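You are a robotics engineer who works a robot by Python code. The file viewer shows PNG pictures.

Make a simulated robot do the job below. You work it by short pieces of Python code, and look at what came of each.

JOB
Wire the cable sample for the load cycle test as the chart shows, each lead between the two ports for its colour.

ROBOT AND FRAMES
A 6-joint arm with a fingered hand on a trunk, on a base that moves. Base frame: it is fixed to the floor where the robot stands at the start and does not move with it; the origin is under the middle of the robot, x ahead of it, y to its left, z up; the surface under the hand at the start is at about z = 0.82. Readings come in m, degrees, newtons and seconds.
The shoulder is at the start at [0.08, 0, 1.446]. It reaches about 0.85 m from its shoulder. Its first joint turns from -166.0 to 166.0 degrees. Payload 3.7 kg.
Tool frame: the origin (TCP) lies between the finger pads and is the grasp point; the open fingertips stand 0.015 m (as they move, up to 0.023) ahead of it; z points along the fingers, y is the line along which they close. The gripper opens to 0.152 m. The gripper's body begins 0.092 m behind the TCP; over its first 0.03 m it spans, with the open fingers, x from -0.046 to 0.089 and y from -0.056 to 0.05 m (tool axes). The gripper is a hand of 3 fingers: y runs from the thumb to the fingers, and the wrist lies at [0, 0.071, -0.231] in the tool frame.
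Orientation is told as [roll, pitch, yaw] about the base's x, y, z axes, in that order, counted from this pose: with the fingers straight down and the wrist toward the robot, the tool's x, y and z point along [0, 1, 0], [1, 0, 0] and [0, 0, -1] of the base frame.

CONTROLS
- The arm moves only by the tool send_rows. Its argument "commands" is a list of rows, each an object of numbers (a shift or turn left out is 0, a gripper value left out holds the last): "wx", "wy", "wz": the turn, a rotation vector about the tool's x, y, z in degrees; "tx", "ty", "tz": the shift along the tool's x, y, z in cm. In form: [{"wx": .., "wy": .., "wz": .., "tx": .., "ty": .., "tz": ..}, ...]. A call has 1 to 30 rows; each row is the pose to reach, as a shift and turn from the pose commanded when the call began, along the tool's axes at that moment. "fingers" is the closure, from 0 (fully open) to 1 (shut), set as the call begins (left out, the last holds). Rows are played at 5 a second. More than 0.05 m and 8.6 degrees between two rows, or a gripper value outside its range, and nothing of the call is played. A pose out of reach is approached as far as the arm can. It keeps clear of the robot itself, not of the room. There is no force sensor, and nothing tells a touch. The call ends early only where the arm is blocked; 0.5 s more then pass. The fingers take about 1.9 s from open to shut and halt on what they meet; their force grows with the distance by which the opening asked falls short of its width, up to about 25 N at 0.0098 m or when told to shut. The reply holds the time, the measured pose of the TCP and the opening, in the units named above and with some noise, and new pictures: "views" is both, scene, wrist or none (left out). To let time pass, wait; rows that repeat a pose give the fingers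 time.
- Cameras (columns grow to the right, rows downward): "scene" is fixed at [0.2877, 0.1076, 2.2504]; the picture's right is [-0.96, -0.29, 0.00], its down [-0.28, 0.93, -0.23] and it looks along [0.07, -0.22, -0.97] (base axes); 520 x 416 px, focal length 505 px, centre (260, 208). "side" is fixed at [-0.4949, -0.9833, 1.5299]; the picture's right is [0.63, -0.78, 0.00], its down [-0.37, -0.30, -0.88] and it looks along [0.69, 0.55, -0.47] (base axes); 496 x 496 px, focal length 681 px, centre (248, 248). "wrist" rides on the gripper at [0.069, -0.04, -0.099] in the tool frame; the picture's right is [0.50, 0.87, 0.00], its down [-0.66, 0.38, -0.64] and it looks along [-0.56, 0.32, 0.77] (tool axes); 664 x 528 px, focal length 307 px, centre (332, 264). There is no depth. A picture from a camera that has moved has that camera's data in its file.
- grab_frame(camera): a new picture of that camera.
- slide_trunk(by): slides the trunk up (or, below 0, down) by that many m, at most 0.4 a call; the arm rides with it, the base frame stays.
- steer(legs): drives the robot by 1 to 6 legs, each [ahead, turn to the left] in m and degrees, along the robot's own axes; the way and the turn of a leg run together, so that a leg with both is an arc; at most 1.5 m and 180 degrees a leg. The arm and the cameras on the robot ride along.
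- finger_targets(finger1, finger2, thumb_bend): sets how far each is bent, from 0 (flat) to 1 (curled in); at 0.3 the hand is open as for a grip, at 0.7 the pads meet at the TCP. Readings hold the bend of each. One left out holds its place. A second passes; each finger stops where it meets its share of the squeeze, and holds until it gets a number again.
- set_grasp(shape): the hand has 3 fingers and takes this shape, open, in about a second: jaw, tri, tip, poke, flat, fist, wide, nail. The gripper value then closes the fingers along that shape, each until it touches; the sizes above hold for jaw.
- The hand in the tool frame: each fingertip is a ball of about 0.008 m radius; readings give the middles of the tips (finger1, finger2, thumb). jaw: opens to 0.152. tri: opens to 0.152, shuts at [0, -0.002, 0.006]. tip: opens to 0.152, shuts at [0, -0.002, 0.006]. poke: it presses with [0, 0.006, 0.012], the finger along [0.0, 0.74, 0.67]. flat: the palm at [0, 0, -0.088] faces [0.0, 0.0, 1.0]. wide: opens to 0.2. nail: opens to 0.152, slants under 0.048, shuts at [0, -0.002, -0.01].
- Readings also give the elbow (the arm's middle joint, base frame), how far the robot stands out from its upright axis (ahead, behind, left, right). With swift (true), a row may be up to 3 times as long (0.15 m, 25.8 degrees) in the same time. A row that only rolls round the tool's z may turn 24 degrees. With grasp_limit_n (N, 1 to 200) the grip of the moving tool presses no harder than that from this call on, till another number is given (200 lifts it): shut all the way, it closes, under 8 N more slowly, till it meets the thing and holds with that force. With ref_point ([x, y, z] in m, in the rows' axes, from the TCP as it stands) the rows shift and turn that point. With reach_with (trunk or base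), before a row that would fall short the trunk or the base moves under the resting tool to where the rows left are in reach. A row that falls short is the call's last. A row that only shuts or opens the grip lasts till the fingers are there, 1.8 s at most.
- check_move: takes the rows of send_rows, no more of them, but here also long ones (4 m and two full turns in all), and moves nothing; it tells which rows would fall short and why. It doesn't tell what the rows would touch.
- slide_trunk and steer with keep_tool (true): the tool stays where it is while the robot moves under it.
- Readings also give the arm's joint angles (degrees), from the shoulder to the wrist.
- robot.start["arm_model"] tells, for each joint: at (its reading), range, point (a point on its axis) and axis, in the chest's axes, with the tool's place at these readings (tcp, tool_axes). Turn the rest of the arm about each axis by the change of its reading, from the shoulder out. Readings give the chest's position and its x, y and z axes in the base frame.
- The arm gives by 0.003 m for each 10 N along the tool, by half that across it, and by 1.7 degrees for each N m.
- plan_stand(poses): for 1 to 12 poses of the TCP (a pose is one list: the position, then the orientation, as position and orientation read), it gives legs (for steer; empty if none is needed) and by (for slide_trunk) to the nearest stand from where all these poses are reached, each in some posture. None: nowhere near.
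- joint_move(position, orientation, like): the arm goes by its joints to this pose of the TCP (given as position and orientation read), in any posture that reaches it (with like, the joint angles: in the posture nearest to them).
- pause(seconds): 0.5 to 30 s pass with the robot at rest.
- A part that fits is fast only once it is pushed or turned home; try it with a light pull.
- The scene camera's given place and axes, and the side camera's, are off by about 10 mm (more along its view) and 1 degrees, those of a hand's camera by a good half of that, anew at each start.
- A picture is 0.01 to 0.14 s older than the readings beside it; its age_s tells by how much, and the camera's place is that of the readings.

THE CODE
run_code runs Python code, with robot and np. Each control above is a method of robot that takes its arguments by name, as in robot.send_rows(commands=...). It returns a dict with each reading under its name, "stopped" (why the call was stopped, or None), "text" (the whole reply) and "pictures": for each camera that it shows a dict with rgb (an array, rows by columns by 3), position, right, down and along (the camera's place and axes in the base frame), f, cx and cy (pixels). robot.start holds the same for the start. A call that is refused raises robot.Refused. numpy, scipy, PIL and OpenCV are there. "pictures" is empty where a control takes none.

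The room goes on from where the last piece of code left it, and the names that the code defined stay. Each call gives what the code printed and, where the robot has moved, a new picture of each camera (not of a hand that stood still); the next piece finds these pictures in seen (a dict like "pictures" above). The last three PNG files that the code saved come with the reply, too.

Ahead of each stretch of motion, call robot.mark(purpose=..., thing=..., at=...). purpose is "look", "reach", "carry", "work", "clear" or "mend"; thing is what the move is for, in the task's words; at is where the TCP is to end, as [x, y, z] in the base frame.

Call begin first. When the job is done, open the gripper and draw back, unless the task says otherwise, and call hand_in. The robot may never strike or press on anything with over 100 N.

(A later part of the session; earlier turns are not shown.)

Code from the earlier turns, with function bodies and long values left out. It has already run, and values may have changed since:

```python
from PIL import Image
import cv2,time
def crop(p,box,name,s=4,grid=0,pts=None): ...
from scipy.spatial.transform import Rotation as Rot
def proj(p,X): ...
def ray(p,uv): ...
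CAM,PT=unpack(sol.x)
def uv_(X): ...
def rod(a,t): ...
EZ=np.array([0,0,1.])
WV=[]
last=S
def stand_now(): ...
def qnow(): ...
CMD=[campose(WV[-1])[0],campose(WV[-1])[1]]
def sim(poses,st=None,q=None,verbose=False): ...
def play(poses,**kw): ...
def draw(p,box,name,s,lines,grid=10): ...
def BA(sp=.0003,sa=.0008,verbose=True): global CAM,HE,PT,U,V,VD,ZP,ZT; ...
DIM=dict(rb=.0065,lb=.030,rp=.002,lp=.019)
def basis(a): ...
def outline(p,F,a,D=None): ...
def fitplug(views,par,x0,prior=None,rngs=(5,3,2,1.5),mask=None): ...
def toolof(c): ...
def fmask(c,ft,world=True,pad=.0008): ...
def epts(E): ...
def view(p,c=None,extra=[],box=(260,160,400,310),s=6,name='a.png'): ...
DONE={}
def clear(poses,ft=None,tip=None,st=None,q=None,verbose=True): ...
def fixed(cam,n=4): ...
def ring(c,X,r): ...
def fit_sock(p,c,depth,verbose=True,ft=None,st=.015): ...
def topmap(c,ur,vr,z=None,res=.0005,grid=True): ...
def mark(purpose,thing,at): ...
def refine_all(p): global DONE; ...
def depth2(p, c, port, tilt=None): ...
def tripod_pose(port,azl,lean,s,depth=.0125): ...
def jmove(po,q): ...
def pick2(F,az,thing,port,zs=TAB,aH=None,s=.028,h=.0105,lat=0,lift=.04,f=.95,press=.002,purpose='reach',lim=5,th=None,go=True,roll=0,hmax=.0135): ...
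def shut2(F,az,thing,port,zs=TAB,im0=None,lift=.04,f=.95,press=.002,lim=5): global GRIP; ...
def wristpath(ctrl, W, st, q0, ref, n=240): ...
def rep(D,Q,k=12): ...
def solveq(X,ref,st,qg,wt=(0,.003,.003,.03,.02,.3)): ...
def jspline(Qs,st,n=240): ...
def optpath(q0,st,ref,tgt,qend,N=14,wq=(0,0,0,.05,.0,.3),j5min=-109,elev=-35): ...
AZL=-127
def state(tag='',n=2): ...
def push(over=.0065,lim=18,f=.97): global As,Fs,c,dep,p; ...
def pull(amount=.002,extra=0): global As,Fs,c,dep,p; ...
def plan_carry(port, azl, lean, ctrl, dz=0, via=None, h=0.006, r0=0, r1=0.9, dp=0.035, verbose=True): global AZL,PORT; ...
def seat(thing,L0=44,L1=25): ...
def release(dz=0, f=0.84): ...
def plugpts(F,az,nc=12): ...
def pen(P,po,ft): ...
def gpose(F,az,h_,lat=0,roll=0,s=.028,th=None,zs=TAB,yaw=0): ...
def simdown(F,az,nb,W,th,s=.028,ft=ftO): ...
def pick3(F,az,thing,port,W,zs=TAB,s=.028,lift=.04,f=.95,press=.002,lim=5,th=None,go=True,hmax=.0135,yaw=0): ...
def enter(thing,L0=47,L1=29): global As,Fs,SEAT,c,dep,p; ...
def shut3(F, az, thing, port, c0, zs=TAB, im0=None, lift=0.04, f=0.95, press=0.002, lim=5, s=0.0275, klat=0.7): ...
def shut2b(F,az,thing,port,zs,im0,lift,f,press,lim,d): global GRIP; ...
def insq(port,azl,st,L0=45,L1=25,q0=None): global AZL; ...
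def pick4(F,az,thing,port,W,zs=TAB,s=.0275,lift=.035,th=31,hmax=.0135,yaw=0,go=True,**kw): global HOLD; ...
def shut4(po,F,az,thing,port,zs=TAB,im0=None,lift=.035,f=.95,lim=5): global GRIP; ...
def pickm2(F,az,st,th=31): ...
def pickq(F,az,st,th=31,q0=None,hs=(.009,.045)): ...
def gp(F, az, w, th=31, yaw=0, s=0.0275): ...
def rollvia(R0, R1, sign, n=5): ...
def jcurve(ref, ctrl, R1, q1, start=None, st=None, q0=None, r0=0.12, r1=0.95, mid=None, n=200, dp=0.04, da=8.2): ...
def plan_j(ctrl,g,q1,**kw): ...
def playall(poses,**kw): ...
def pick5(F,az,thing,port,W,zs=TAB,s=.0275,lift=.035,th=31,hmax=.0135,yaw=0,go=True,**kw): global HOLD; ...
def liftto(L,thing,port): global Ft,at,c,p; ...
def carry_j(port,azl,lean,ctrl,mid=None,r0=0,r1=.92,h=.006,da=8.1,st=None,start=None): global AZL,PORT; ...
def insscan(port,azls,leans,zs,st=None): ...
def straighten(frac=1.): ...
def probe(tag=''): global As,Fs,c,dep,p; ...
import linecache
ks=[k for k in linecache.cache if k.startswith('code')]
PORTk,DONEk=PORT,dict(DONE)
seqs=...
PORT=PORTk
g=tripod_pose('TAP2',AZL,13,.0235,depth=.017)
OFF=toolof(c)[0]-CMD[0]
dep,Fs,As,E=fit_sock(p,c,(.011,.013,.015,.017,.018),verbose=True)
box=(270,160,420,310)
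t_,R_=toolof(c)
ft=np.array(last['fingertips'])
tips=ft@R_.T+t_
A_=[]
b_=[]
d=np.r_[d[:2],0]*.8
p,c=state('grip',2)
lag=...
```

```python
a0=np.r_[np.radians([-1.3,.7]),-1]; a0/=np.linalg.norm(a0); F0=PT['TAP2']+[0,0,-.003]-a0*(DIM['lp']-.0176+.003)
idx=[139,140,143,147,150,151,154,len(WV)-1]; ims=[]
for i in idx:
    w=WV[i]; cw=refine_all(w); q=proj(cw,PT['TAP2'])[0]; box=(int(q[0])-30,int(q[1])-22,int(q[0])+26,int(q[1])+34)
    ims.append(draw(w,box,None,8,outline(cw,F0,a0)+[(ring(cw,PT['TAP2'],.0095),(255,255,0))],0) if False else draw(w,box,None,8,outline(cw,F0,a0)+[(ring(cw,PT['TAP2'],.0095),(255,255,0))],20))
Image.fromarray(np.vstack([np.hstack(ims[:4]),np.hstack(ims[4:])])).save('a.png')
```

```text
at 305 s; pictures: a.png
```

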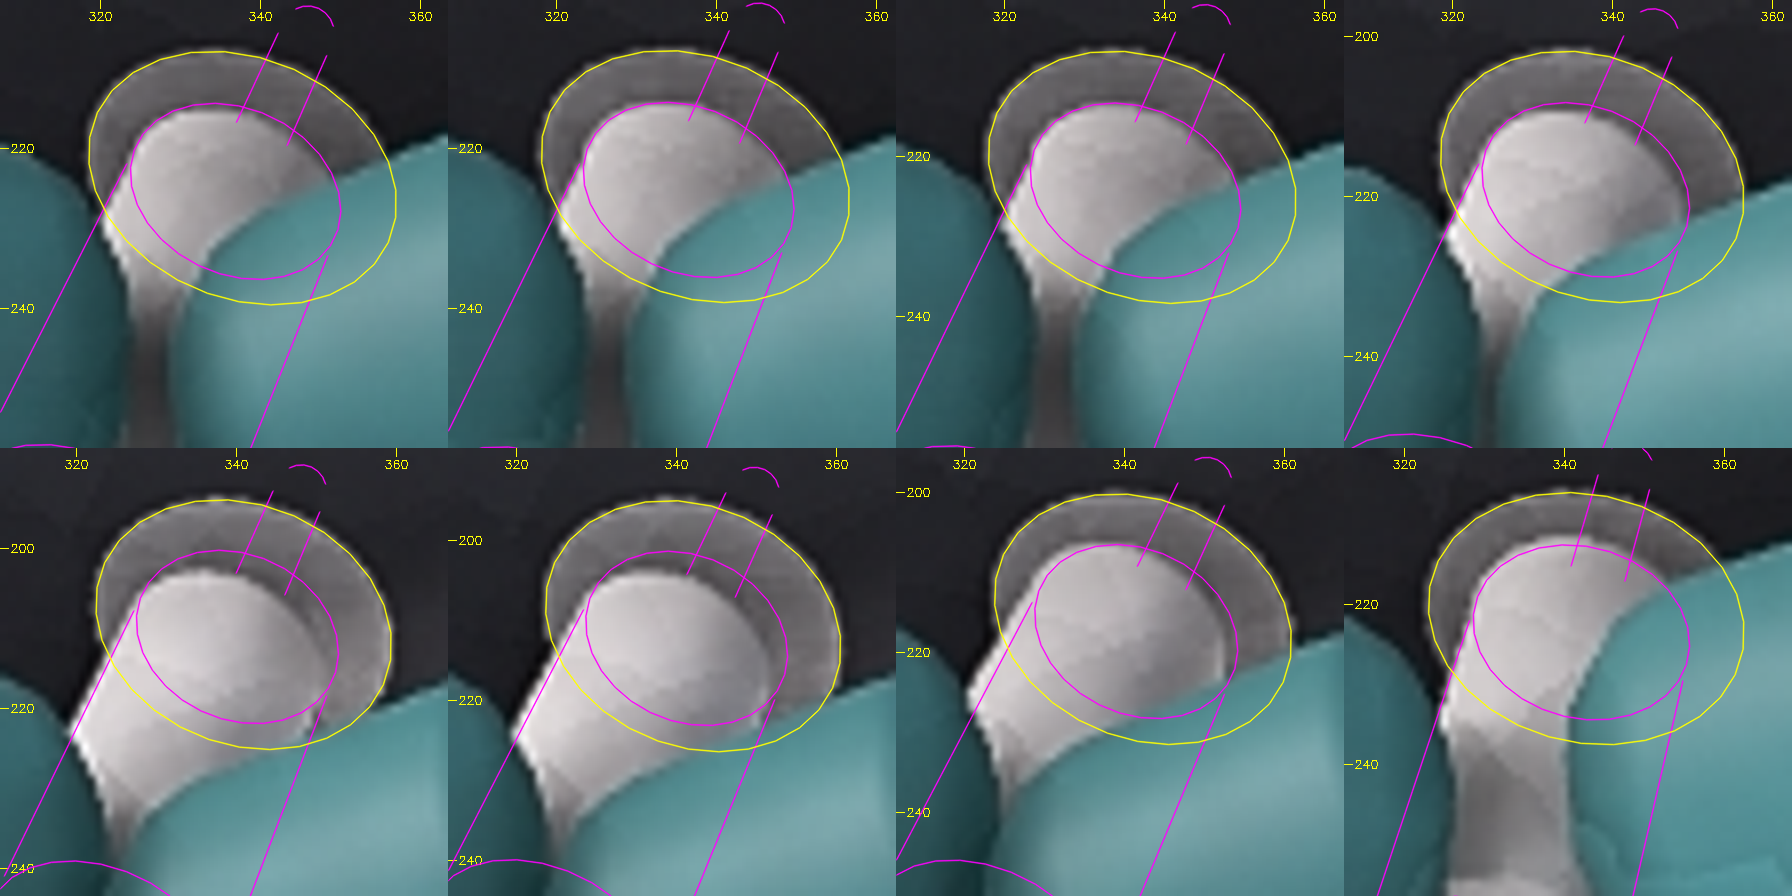

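```python
lag=toolof(c)[0]-CMD[0]-OFF; z0=CMD[0]+lag*[0,0,1]
mark('mend','white lead',z0+[0,0,.016])
play([(z0,CMD[1]),(z0-[0,0,.004],CMD[1]),(z0-[0,0,.008],CMD[1])],fingers=.88,grasp_limit_n=200)
play([(CMD[0],CMD[1])]*2,fingers=1.,grasp_limit_n=22)
dep=.018; lag=probe('grip'); print(last['fingertips'])
for k in range(7):
    play([(CMD[0]+[0,0,.0025],CMD[1])]); lag=probe('pull')
    if dep<.007 or lag[2]<-10: break
view(p,extra=outline(c,Fs,As),box=(270,160,420,310),s=5); print(last['fingertips'])
```

```text
grip cmd z 882.6 hand z 884.6 lag [-0.3 -0.5 -0.5] depth 19.0 tilt [1.6 0.1] phi 11.6 yaw -0.9 s 20.1 d -5.4 lat -0.1
[[0.0123, 0.0072, -0.01], [-0.0109, 0.0061, -0.0101], [0.0007, -0.0089, -0.0108]]
pull cmd z 885.1 hand z 884.7 lag [-0.3 -0.4 -2.9] depth 18.8 tilt [1.7 0.6] phi 11.1 yaw -0.6 s 19.9 d -5.6 lat -0.2
pull cmd z 887.6 hand z 885.2 lag [-0.2 -0.2 -4.9] depth 18.5 tilt [1.6 0.9] phi 10.9 yaw -0.4 s 19.9 d -6.5 lat -0.1
pull cmd z 890.1 hand z 887.6 lag [-0.2  0.1 -4.9] depth 17.0 tilt [2.  0.9] phi 10.6 yaw -0.7 s 20.7 d -6.5 lat -0.1
pull cmd z 892.6 hand z 893.9 lag [-0.4 -0.5 -1.1] depth 11.5 tilt [2.2 0.8] phi 10.5 yaw -0.7 s 20.8 d -6.3 lat 0.3
pull cmd z 895.1 hand z 896.0 lag [-0.4 -0.9 -1.6] depth 9.8 tilt [2.2 1. ] phi 10.4 yaw -0.6 s 21.1 d -6.1 lat 0.6
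pull cmd z 897.6 hand z 901.1 lag [-0.3 -1.2  1.1] depth 5.3 tilt [2.1 0.3] phi 11.1 yaw -0.9 s 21.8 d -5.8 lat 1.2
[[0.012, 0.0066, -0.0079], [-0.0099, 0.0064, -0.0088], [0.0001, -0.01, -0.01]]
at 311 s; pictures: scene, wrist, side, a.png
```

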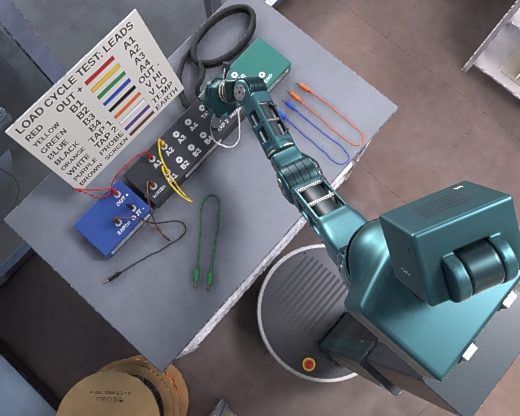

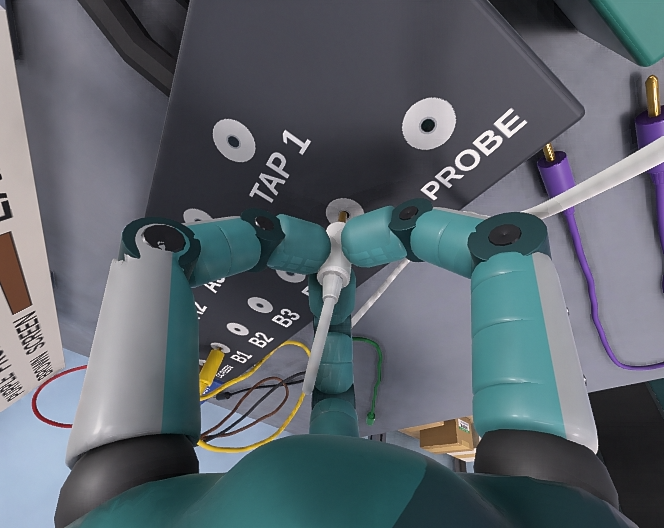

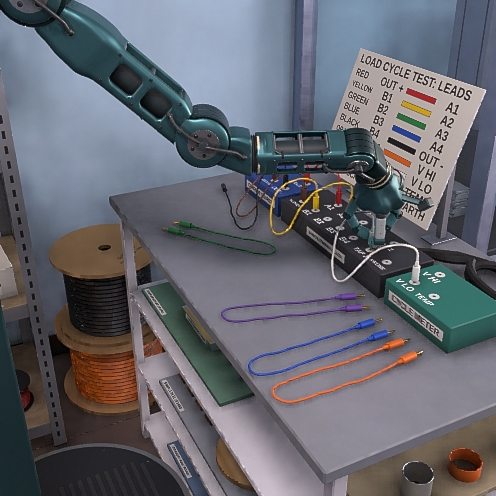

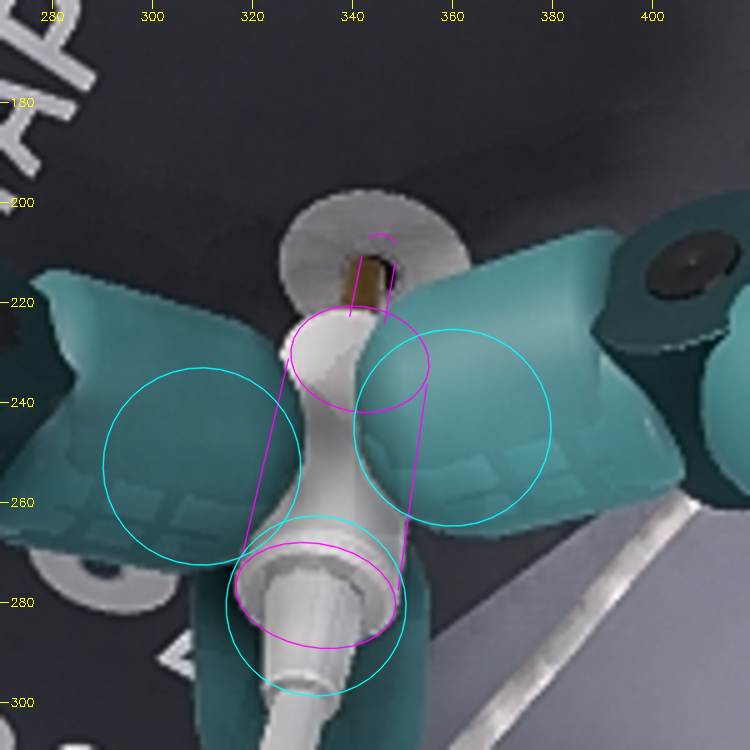

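```python
def fit5(c,F,a,sp=.0008,sa=.02,rngs=(4,3,2,1.5),hide=True):
    ft=last['fingertips']; fm=fmask(c,ft,pad=.0003); mask=(lambda P,uv: P[2]<ZP+.0002 or fm(P,uv)) if hide else fm
    e1,e2=basis(a)[-2:] if len(basis(a))>2 else basis(a)
    def par(x): b=a+e1*x[3]+e2*x[4]; return F+x[:3],b/np.linalg.norm(b)
    x,s,E=fitplug([c],par,np.zeros(5),prior=lambda x:x/np.array([sp]*3+[sa]*2),rngs=rngs,mask=mask); return par(x)+(E,)
# plug in the hand, from the picture in which it was still 11.5 mm deep
w=WV[-3]; cw=refine_all(w); d_,F_,a_,_=fit_sock(w,cw,(.0115,),verbose=False,ft=w['r']['fingertips']); tw,Rw=toolof(cw); Ft,at=Rw.T@(F_-tw),Rw.T@a_
t_,R_=toolof(c); F5,a5,E=fit5(c,t_+R_@Ft,R_@at); Ft,at=R_.T@(F5-t_),R_.T@a5
tip=Ft+at*DIM['lp']; print('tip-hole',(F5+a5*DIM['lp']-PT['TAP2'])*1000,np.degrees(a5[:2]))
ax=np.cross(a5,-EZ); Rn=rod(ax/np.linalg.norm(ax),np.arcsin(np.linalg.norm(ax)))@CMD[1]
def ins_pose(d,R=None): R=Rn if R is None else R; return (PT[PORT]-[0,0,d]-R@tip-OFF,R)
p1=(CMD[0]+[0,0,.006],CMD[1]); p2=ins_pose(-.006)
r=play([p1,p2]); p,c=state('clear',3); OFF=toolof(c)[0]-CMD[0]
t_,R_=toolof(c); F5,a5,E=fit5(c,t_+R_@Ft,R_@at,hide=False); Ft,at=R_.T@(F5-t_),R_.T@a5; tip=Ft+at*DIM['lp']; print('tip-hole',(F5+a5*DIM['lp']-PT['TAP2'])*1000,np.degrees(a5[:2]))
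view(p,extra=outline(c,F5,a5)+epts(E)+[(ring(c,PT[PORT],.0025),(255,255,0))],box=(280,160,410,310),s=6)
```

```text
tip-hole [ 1.2021  0.545  -4.1993] [3.5317 2.7282]
clear err [1.  1.2 2.3] [-0.01 -0.26 -0.09] h [ 96.4 102.1 101.3] r [13.7 11.2 10. ] z [ -7.9 -10.7 -10. ] 7
tip-hole [ 1.5213 -0.9325  5.7024] [ 2.2236 -1.4308]
at 312 s; pictures: scene, wrist, side, a.png
```

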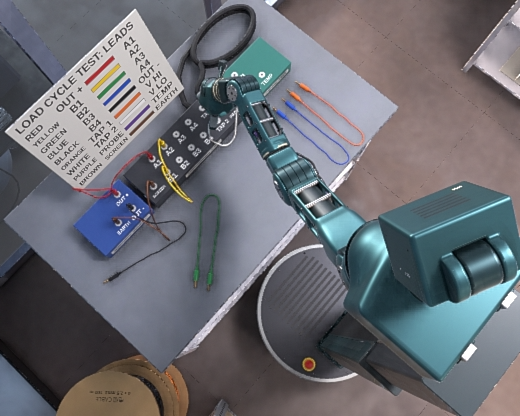

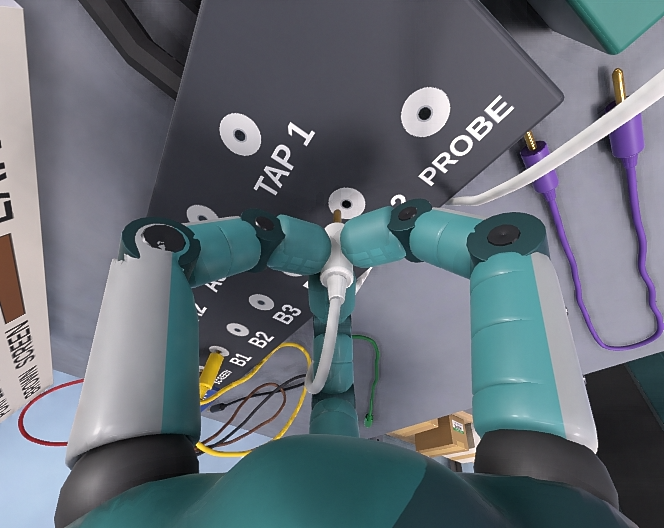

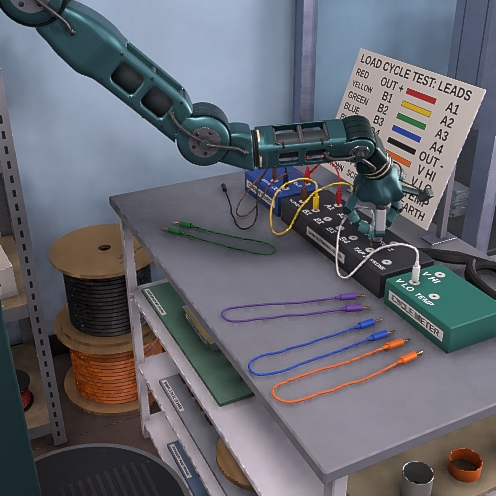

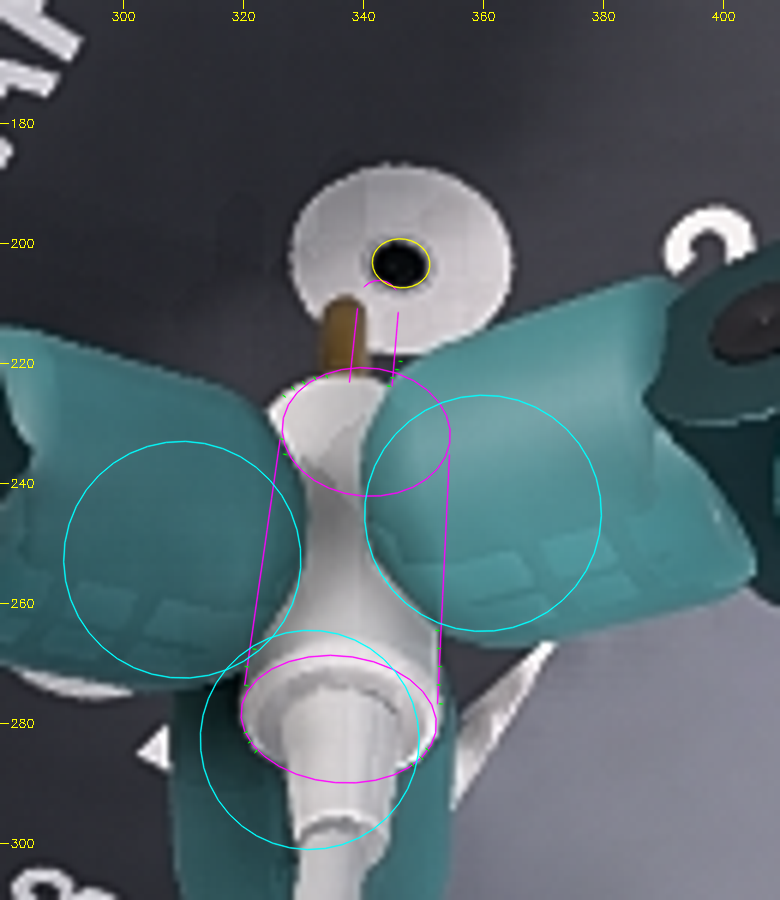

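```python
tips=np.array(last['fingertips'])@R_.T+t_
rear=F5-a5*.029; T5=F5+a5*DIM['lp']; dist_=np.linalg.norm(T5-c['position']); rr=ray(c,(337.3,210.5)); rr=rr/np.linalg.norm(rr); Tn=c['position']+rr*dist_
an=(Tn-rear)/np.linalg.norm(Tn-rear); Fn=Tn-an*DIM['lp']
for sp,sa in ((.001,.03),(.003,.08)):
    F6,a6,E=fit5(c,Fn,an,sp=sp,sa=sa,rngs=(3,2,1.5,1.5),hide=False)
    print('tip-hole',((F6+a6*DIM['lp']-PT['TAP2'])*1000).round(1),np.degrees(a6[:2]).round(1),len(E[0]),'ball dist',(np.linalg.norm(np.cross(tips-F6,a6),axis=1)*1000).round(1),'s',((F6-tips)@a6*1000).round(1))
view(p,extra=outline(c,F6,a6)+epts(E)+[(ring(c,PT[PORT],.0025),(255,255,0))],box=(280,160,410,310),s=6)
cs=fixed('side',8); q=proj(cs,PT[PORT])[0]
draw(cs,(q[0]-25,q[1]-35,q[0]+25,q[1]+8),'b.png',18,outline(cs,F6,a6)+[(ring(cs,PT[PORT],.0095),(255,255,0))]);
```

```text
tip-hole [4.2 1.2 6.7] [5.5 2.7] 44 ball dist [11.8 11.4 12. ] s [16.7 20.7 19.5]
tip-hole [4.2 1.1 6.8] [5.5 2.8] 44 ball dist [11.7 11.5 11.9] s [16.6 20.6 19.4]
at 312 s; pictures: a.png, b.png
```

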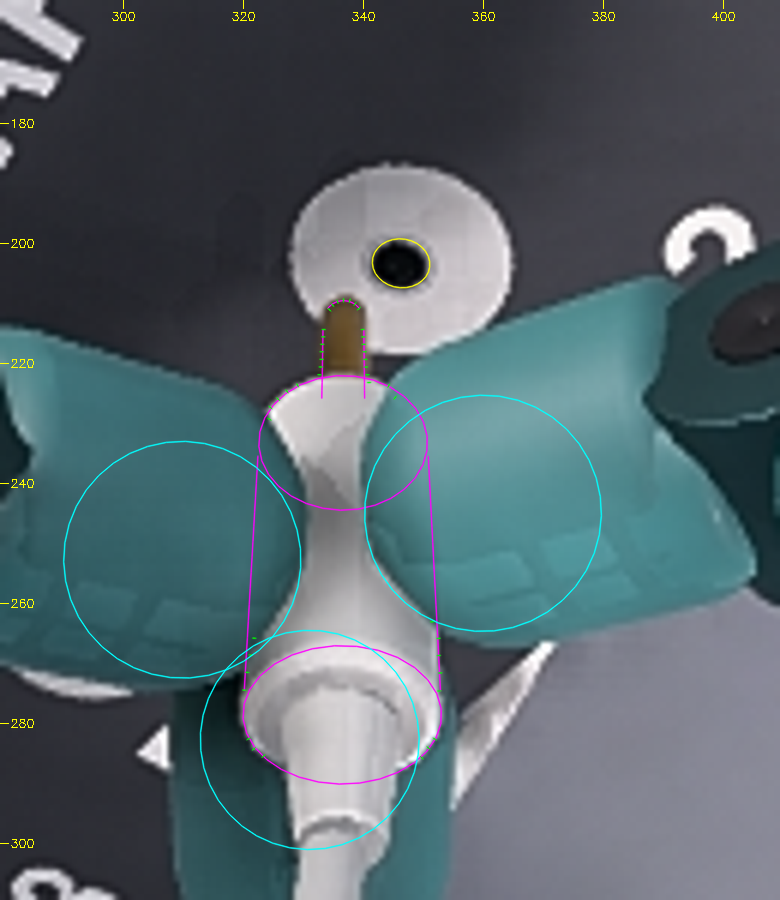

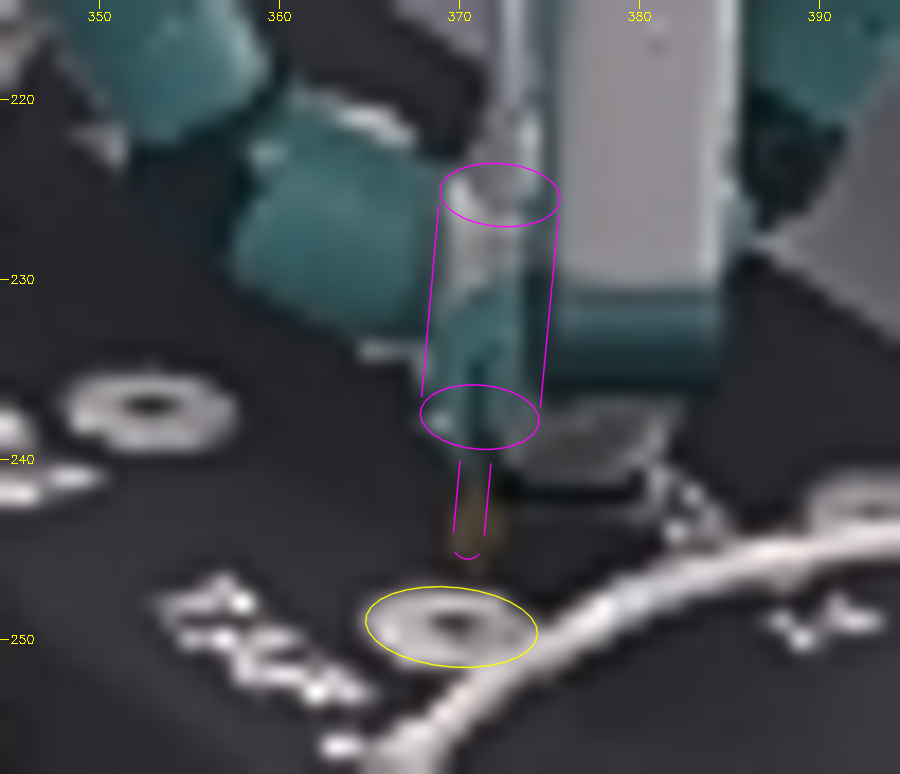

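```python
Ft,at=R_.T@(F6-t_),R_.T@a6; tip=Ft+at*DIM['lp']; print(at)
ax=np.cross(a6,-EZ); Rn=rod(ax/np.linalg.norm(ax),np.arcsin(np.linalg.norm(ax)))@CMD[1]
P_=[ins_pose(d) for d in (-.004,0,.003,.028)]; o,b=clear(P_[:3]+[ins_pose(.0185)]); print(sim(P_).round(0))
if sim(P_)[:,7].min()>1.5:
    mark('work','white lead',ins_pose(.0185)[0])
    r=play([ins_pose(-.005),ins_pose(-.0025)]); p,c=state('aim',3); OFF=toolof(c)[0]-CMD[0]
    t_,R_=toolof(c); F6,a6,E=fit5(c,t_+R_@Ft,R_@at,sp=.001,sa=.03,hide=False); Ft,at=R_.T@(F6-t_),R_.T@a6; tip=Ft+at*DIM['lp']
    print('tip-hole',((F6+a6*DIM['lp']-PT['TAP2'])*1000).round(1),np.degrees(a6[:2]).round(1))
    view(p,extra=outline(c,F6,a6)+epts(E)+[(ring(c,PT[PORT],.0025),(255,255,0))],box=(280,160,410,310),s=6)
```

```text
[0.0534 0.0024 0.9986]
rows 4 ik err 0.0 margin 18.6 at 0 maxdq 4.8 | [('f1', 'box', 4, 3), ('f3', 'box', 6, 3), ('f2', 'box', 8, 3), ('f1', 'table', 59, 3), ('f3', 'table', 62, 3), ('f2', 'table', 64, 3), ('f1', 'plug VLO', 72, 3)]
[[ 19.  41.  52.  19. -57. 153.   0.  19.]
 [ 19.  41.  51.  20. -56. 153.   0.  19.]
 [ 19.  41.  50.  20. -56. 153.   0.  19.]
 [ 19.  42.  42.  22. -49. 150.   0.  22.]]
aim err [0.8 1.2 2.5] [ 0.16 -0.14 -0.13] h [93.7 97.7 96.5] r [13.7 11.2 10. ] z [ -7.9 -10.7 -10. ] 7
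tip-hole [-0.   0.1  2.3] [ 0.3 -0.4]
at 314 s; pictures: scene, wrist, side, a.png
```

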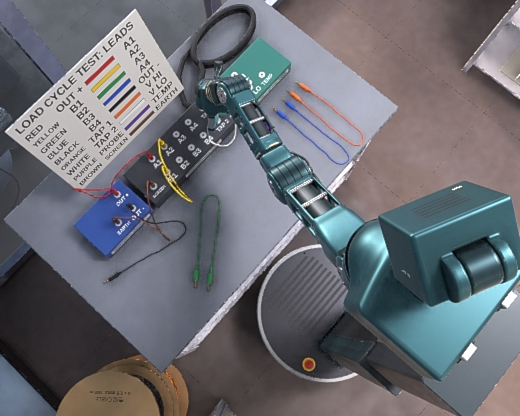

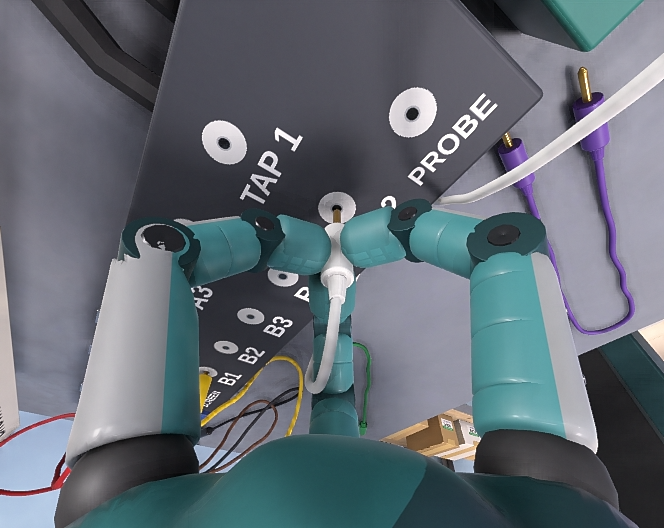

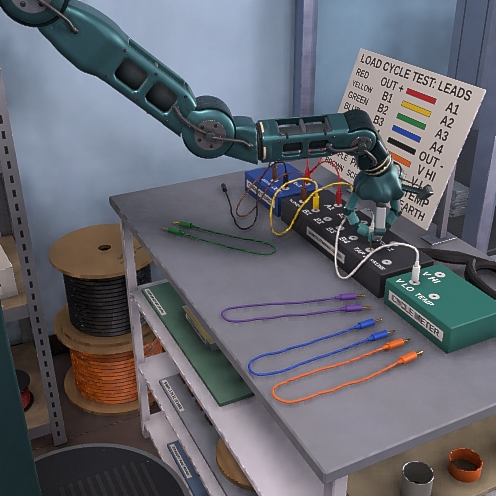

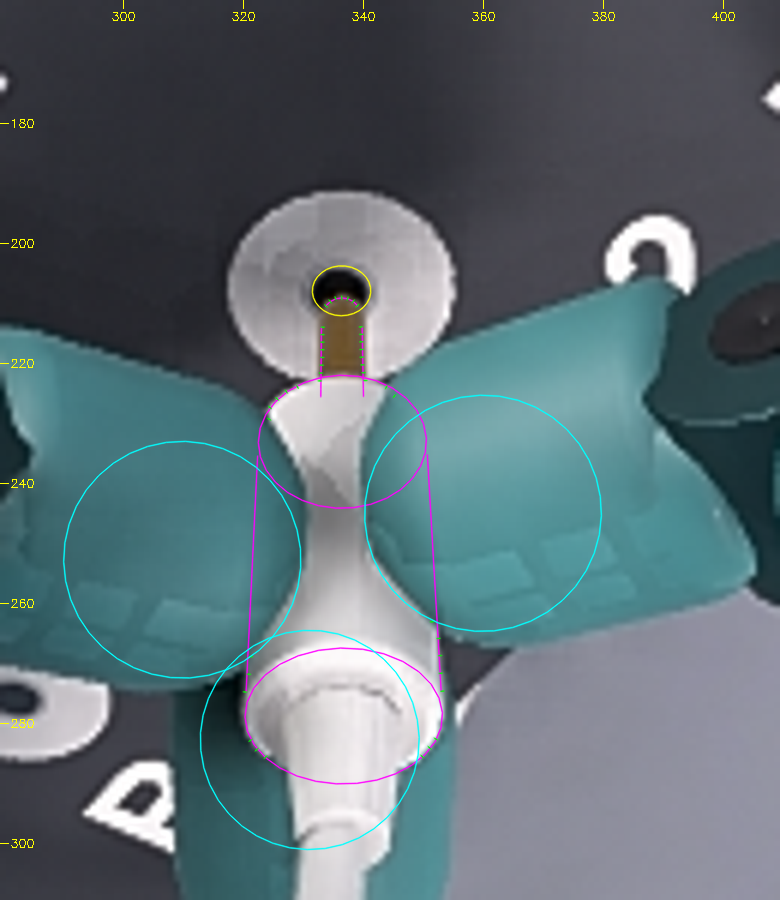

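```python
dep=.004; P0=ins_pose(0)[0].copy()
play([ins_pose(.001),ins_pose(.004)]); lag=probe('in')
for d in np.arange(.0065,.0231,.002):
    cpl=np.array([-.15,.08,0])*max(lag[2],0)/1000
    play([(P0-[0,0,d]+cpl,Rn)]); lag=probe('cmd %.1f'%(d*1000))
    if dep>.0132 and lag[2]>5.5 or dep>.0175: break
view(p,extra=outline(c,Fs,As),box=(280,160,410,310),s=6); print(last['fingertips'])
```

```text
in cmd z 898.0 hand z 900.5 lag [-0.1  0.1  0. ] depth 3.5 tilt [0.3 0.2] phi 2.4 yaw -1.7 s 19.8 d -7.4 lat 0.5
cmd 6.5 cmd z 895.5 hand z 898.8 lag [-0.1  0.2  0.8] depth 5.0 tilt [0.3 0.5] phi 2.2 yaw -1.5 s 19.6 d -7.5 lat 0.4
cmd 8.5 cmd z 893.5 hand z 897.9 lag [-0.1  0.1  1.9] depth 5.9 tilt [0.5 0.4] phi 2.1 yaw -1.6 s 19.6 d -7.5 lat 0.4
cmd 10.5 cmd z 891.5 hand z 895.6 lag [-0.2 -0.1  1.6] depth 7.8 tilt [0.9 1.1] phi 1.4 yaw -1.4 s 19.8 d -7.5 lat -0.0
cmd 12.5 cmd z 889.5 hand z 893.6 lag [-0.1  0.   1.6] depth 9.8 tilt [0.8 1. ] phi 1.5 yaw -1.3 s 19.8 d -7.5 lat -0.0
cmd 14.5 cmd z 887.5 hand z 891.8 lag [-0.   0.   1.8] depth 11.5 tilt [0.5 1.3] phi 1.5 yaw -0.9 s 19.7 d -7.6 lat -0.2
cmd 16.5 cmd z 885.5 hand z 891.1 lag [ 0.1 -0.   3.1] depth 12.5 tilt [0.4 0.8] phi 1.9 yaw -1.3 s 20.1 d -7.4 lat 0.1
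cmd 18.5 cmd z 883.5 hand z 890.3 lag [ 0.3 -0.2  4.3] depth 13.3 tilt [0.3 0.8] phi 2.0 yaw -1.1 s 20.0 d -7.3 lat 0.2
cmd 20.5 cmd z 881.5 hand z 889.7 lag [ 0.6 -0.3  5.7] depth 13.8 tilt [0.3 1. ] phi 1.9 yaw -0.8 s 19.9 d -7.4 lat 0.1
[[0.0115, 0.0064, -0.0086], [-0.0098, 0.0055, -0.0107], [0.0002, -0.0095, -0.0113]]
at 322 s; pictures: scene, wrist, side, a.png
```

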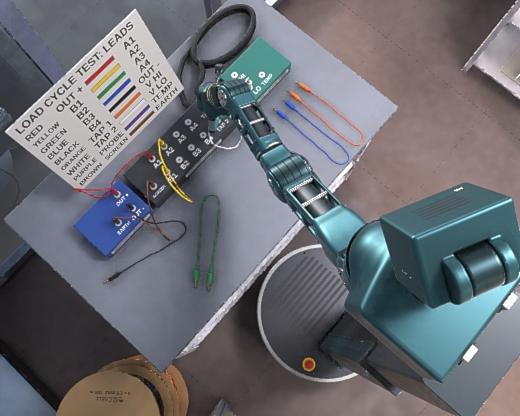

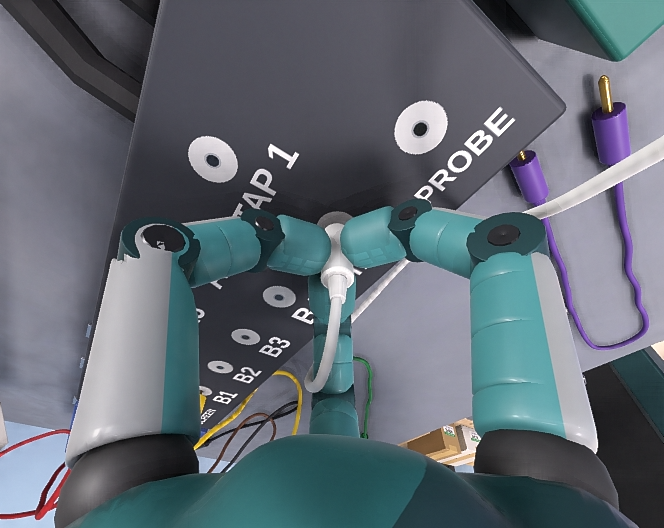

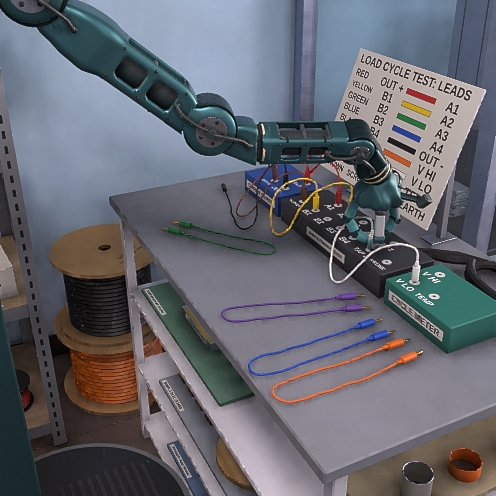

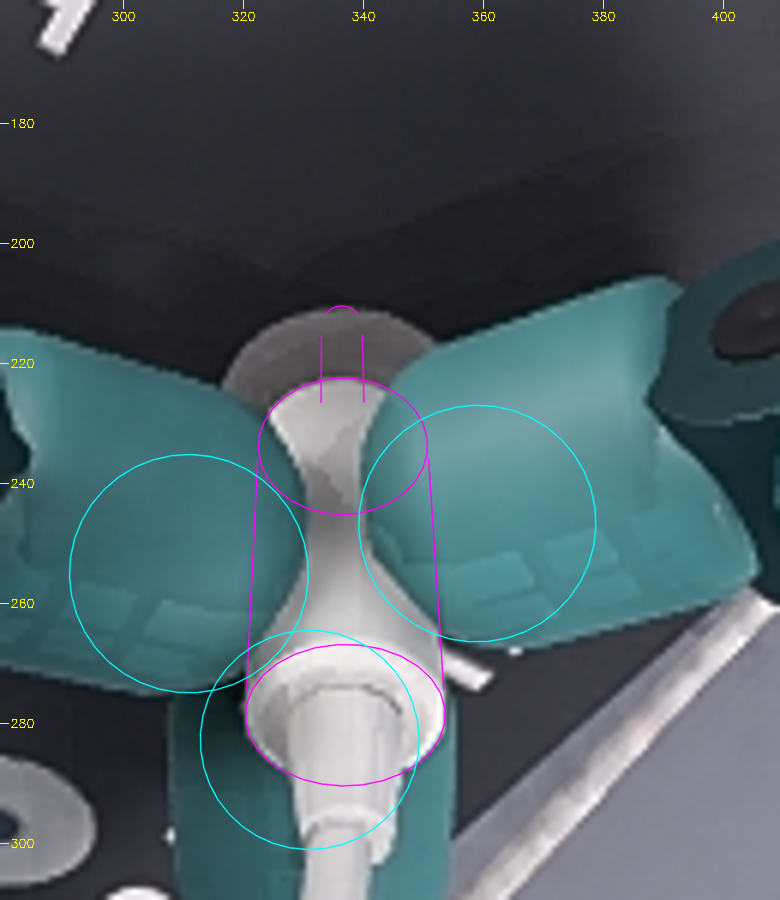

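```python
z13=toolof(c)[0]-OFF
play([(P0*[1,1,0]+[0,0,z13[2]-.002],Rn),(P0*[1,1,0]+[0,0,z13[2]+.001],Rn)]); lag=probe('ease')
for k in range(2):
    play([(CMD[0]+[0,0,.0015],CMD[1])]); lag=probe('pull')
    if dep<.0125: break
```

```text
ease cmd z 888.2 hand z 889.7 lag [-0.2  0.2 -1. ] depth 13.9 tilt [0.4 0.8] phi 1.8 yaw -1.4 s 19.4 d -7.7 lat 0.4
pull cmd z 889.7 hand z 891.0 lag [-0.1  0.2 -1.2] depth 12.8 tilt [0.3 0.5] phi 2.1 yaw -1.5 s 19.7 d -7.6 lat 0.6
pull cmd z 891.2 hand z 893.0 lag [-0.1  0.1 -0.7] depth 10.9 tilt [0.2 0.5] phi 2.2 yaw -1.4 s 19.8 d -7.6 lat 0.7
at 324 s; pictures: scene, wrist, side
```

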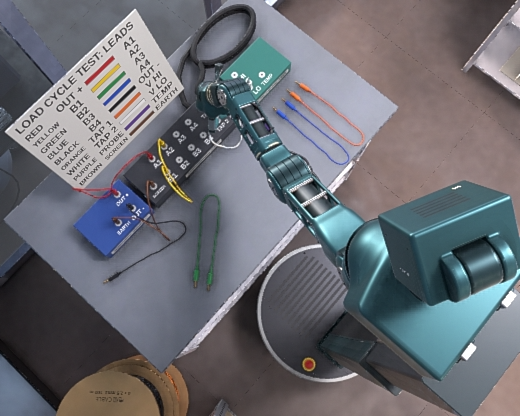

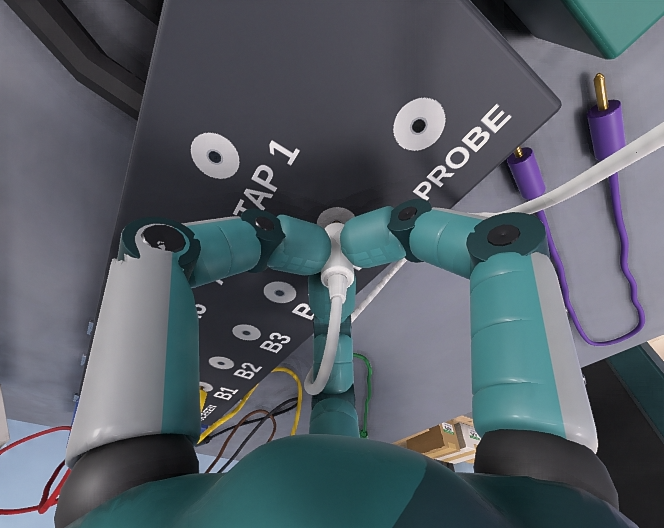

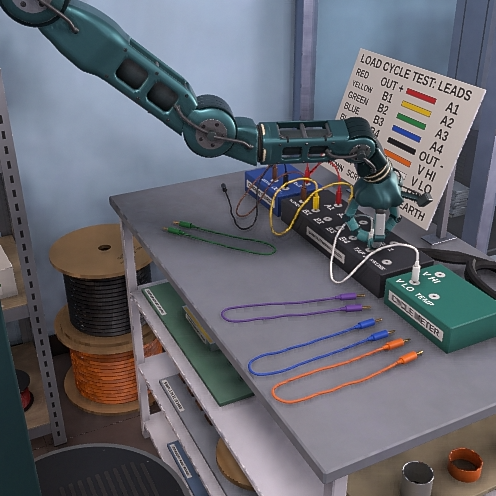

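```python
cp=lambda l:np.array([-.17,.08,0])*l/1000
play([(P0-[0,0,.014]+cp(1.5),Rn),(P0-[0,0,.018]+cp(4),Rn),(P0-[0,0,.022]+cp(7),Rn)]); dep=.014; lag=probe('cmd 22')
for d in np.arange(.0235,.031,.0015):
    if dep>.0178: break
    play([(P0-[0,0,d]+cp(max(lag[2],0)),Rn)]); dep+=.001; lag=probe('cmd %.1f'%(d*1000))
view(p,extra=outline(c,Fs,As),box=(280,160,410,310),s=6); print(last['fingertips'])
```

```text
cmd 22 cmd z 880.0 hand z 890.0 lag [ 0.9 -0.6  7.5] depth 13.3 tilt [0.7 1.5] phi 1.3 yaw -0.7 s 19.3 d -7.8 lat 0.0
cmd 23.5 cmd z 878.5 hand z 889.2 lag [ 1.1 -0.7  8.2] depth 14.3 tilt [0.7 1.1] phi 1.6 yaw -0.8 s 19.5 d -7.7 lat 0.1
cmd 25.0 cmd z 877.0 hand z 888.9 lag [ 1.2 -0.7  9.4] depth 14.6 tilt [0.7 1. ] phi 1.6 yaw -0.8 s 19.5 d -7.7 lat 0.2
cmd 26.5 cmd z 875.5 hand z 885.1 lag [ 1.5 -0.8  7.1] depth 18.2 tilt [0.5 1.5] phi 1.4 yaw -0.5 s 19.3 d -7.7 lat 0.0
[[0.0119, 0.0074, -0.0091], [-0.0098, 0.0055, -0.0107], [-0.0003, -0.0098, -0.0105]]
at 326 s; pictures: scene, wrist, side, a.png
```

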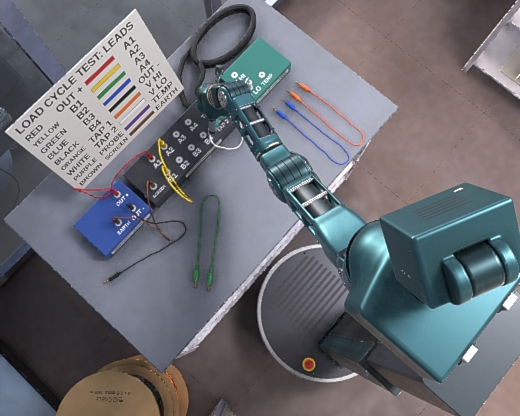

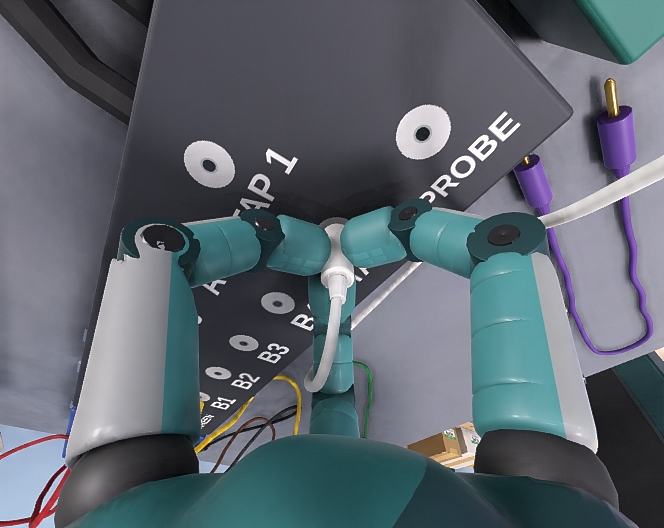

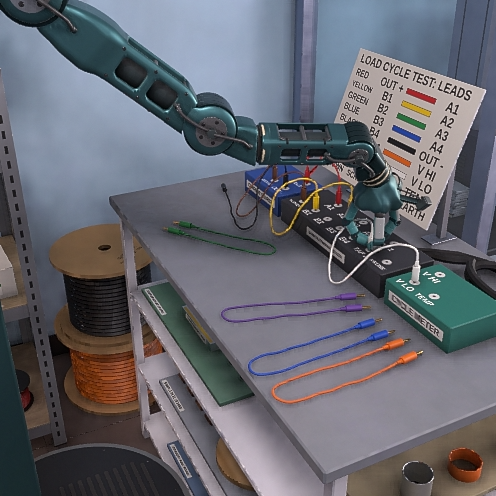

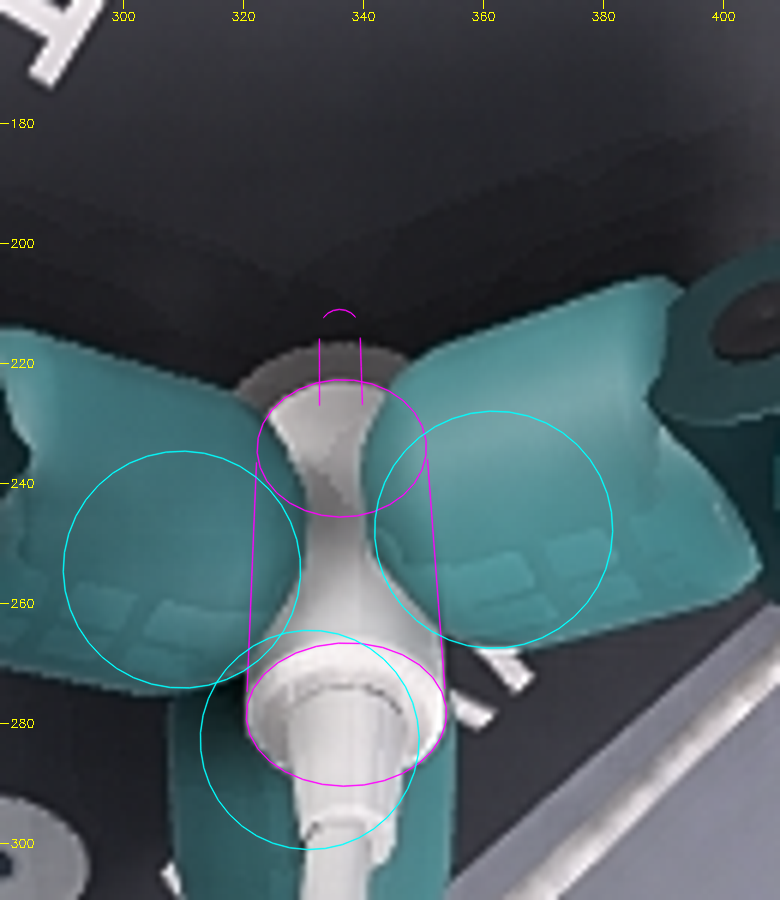

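```python
play([(CMD[0]-[0,0,.0015],Rn)]); lag=probe('more')
def pull2(amount=.0024):
    lag=toolof(c)[0]-CMD[0]-OFF; po0=(CMD[0].copy(),CMD[1].copy())
    play([(po0[0]+lag*.5,po0[1]),(po0[0]+lag*[.8,.8,1]+[0,0,amount+.0003],po0[1])]); return probe('pull')
lag=pull2(); print(depth2(p,c,'TAP2')[:2])
view(p,extra=outline(c,Fs,As),box=(280,160,410,310),s=6); print(last['fingertips'],qnow(),stand_now())
```

```text
more cmd z 874.0 hand z 884.7 lag [ 1.5 -0.8  8.2] depth 19.3 tilt [0.9 0.2] phi 1.9 yaw -1.6 s 20.0 d -7.5 lat 0.5
pull cmd z 884.9 hand z 885.1 lag [ 0.2 -0.1 -2.4] depth 19.0 tilt [0.7 0.3] phi 1.9 yaw -2.0 s 19.7 d -7.5 lat 0.6
(np.float64(19.0), [None, (np.float64(19.0), 6)])
[[0.0118, 0.0073, -0.0078], [-0.0098, 0.0055, -0.0107], [-0.0001, -0.0101, -0.0096]] [ 18.7  41.9  45.3  21.  -52.3 151.1] (0.0618, -0.0156, -23.9, 1.3951)
at 327 s; pictures: scene, wrist, side, a.png
```

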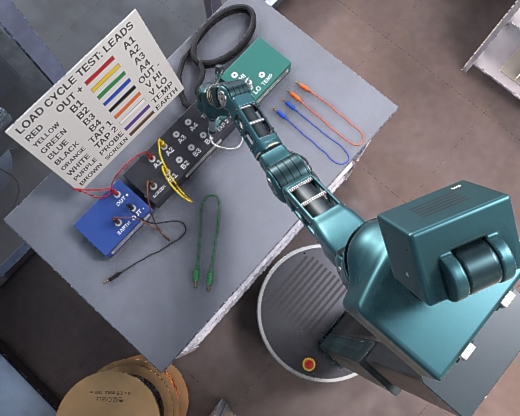

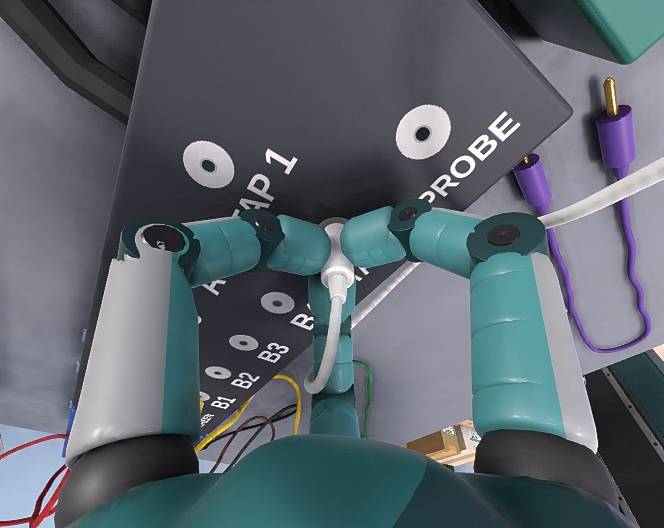

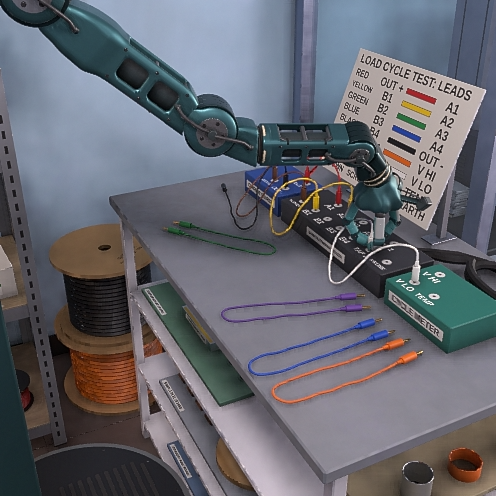

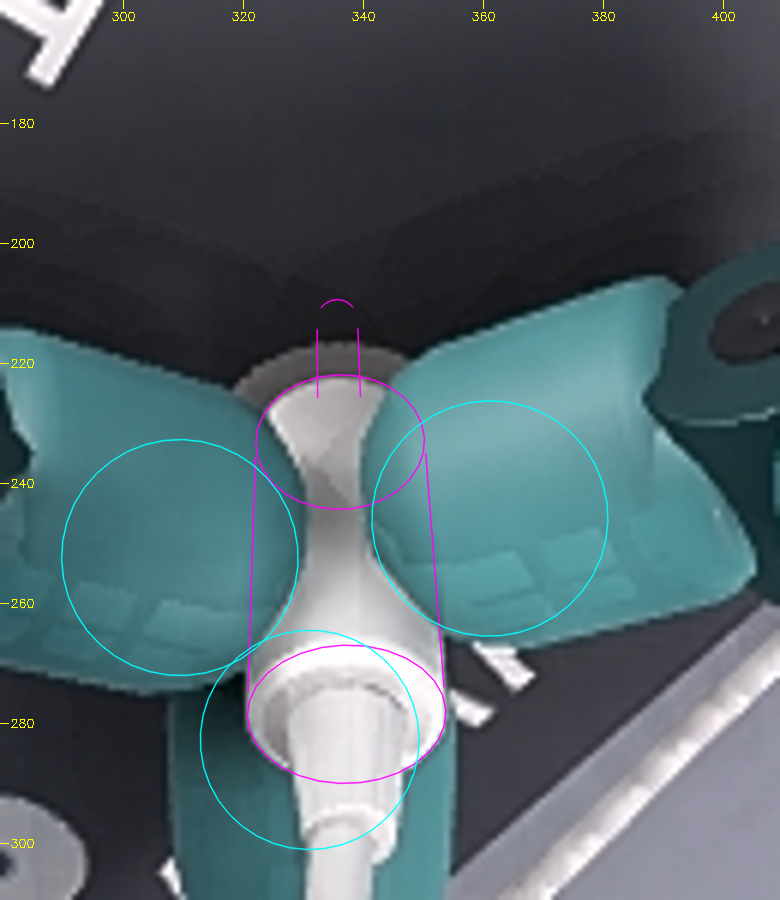

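```python
DONE['TAP2']='white'; HOME={'TAP2'}
sc=fixed('scene',8); sd=fixed('side',8)
im=topmap(sc,(-.28,.14),(-.16,.22),z=.93,res=.0003)
for n in PT:
    if '_' in n: continue
    u,v=uv_(PT[n]); 
    if -.28<u<.14: cv2.circle(im,(int((u+.28)/.0003),int((.22-v)/.0003)),6,(0,255,255),1)
Image.fromarray(im).save('a.png')
crop(sd,(215,135,375,255),'b.png',8);
```

```text
at 327 s; pictures: a.png, b.png
```

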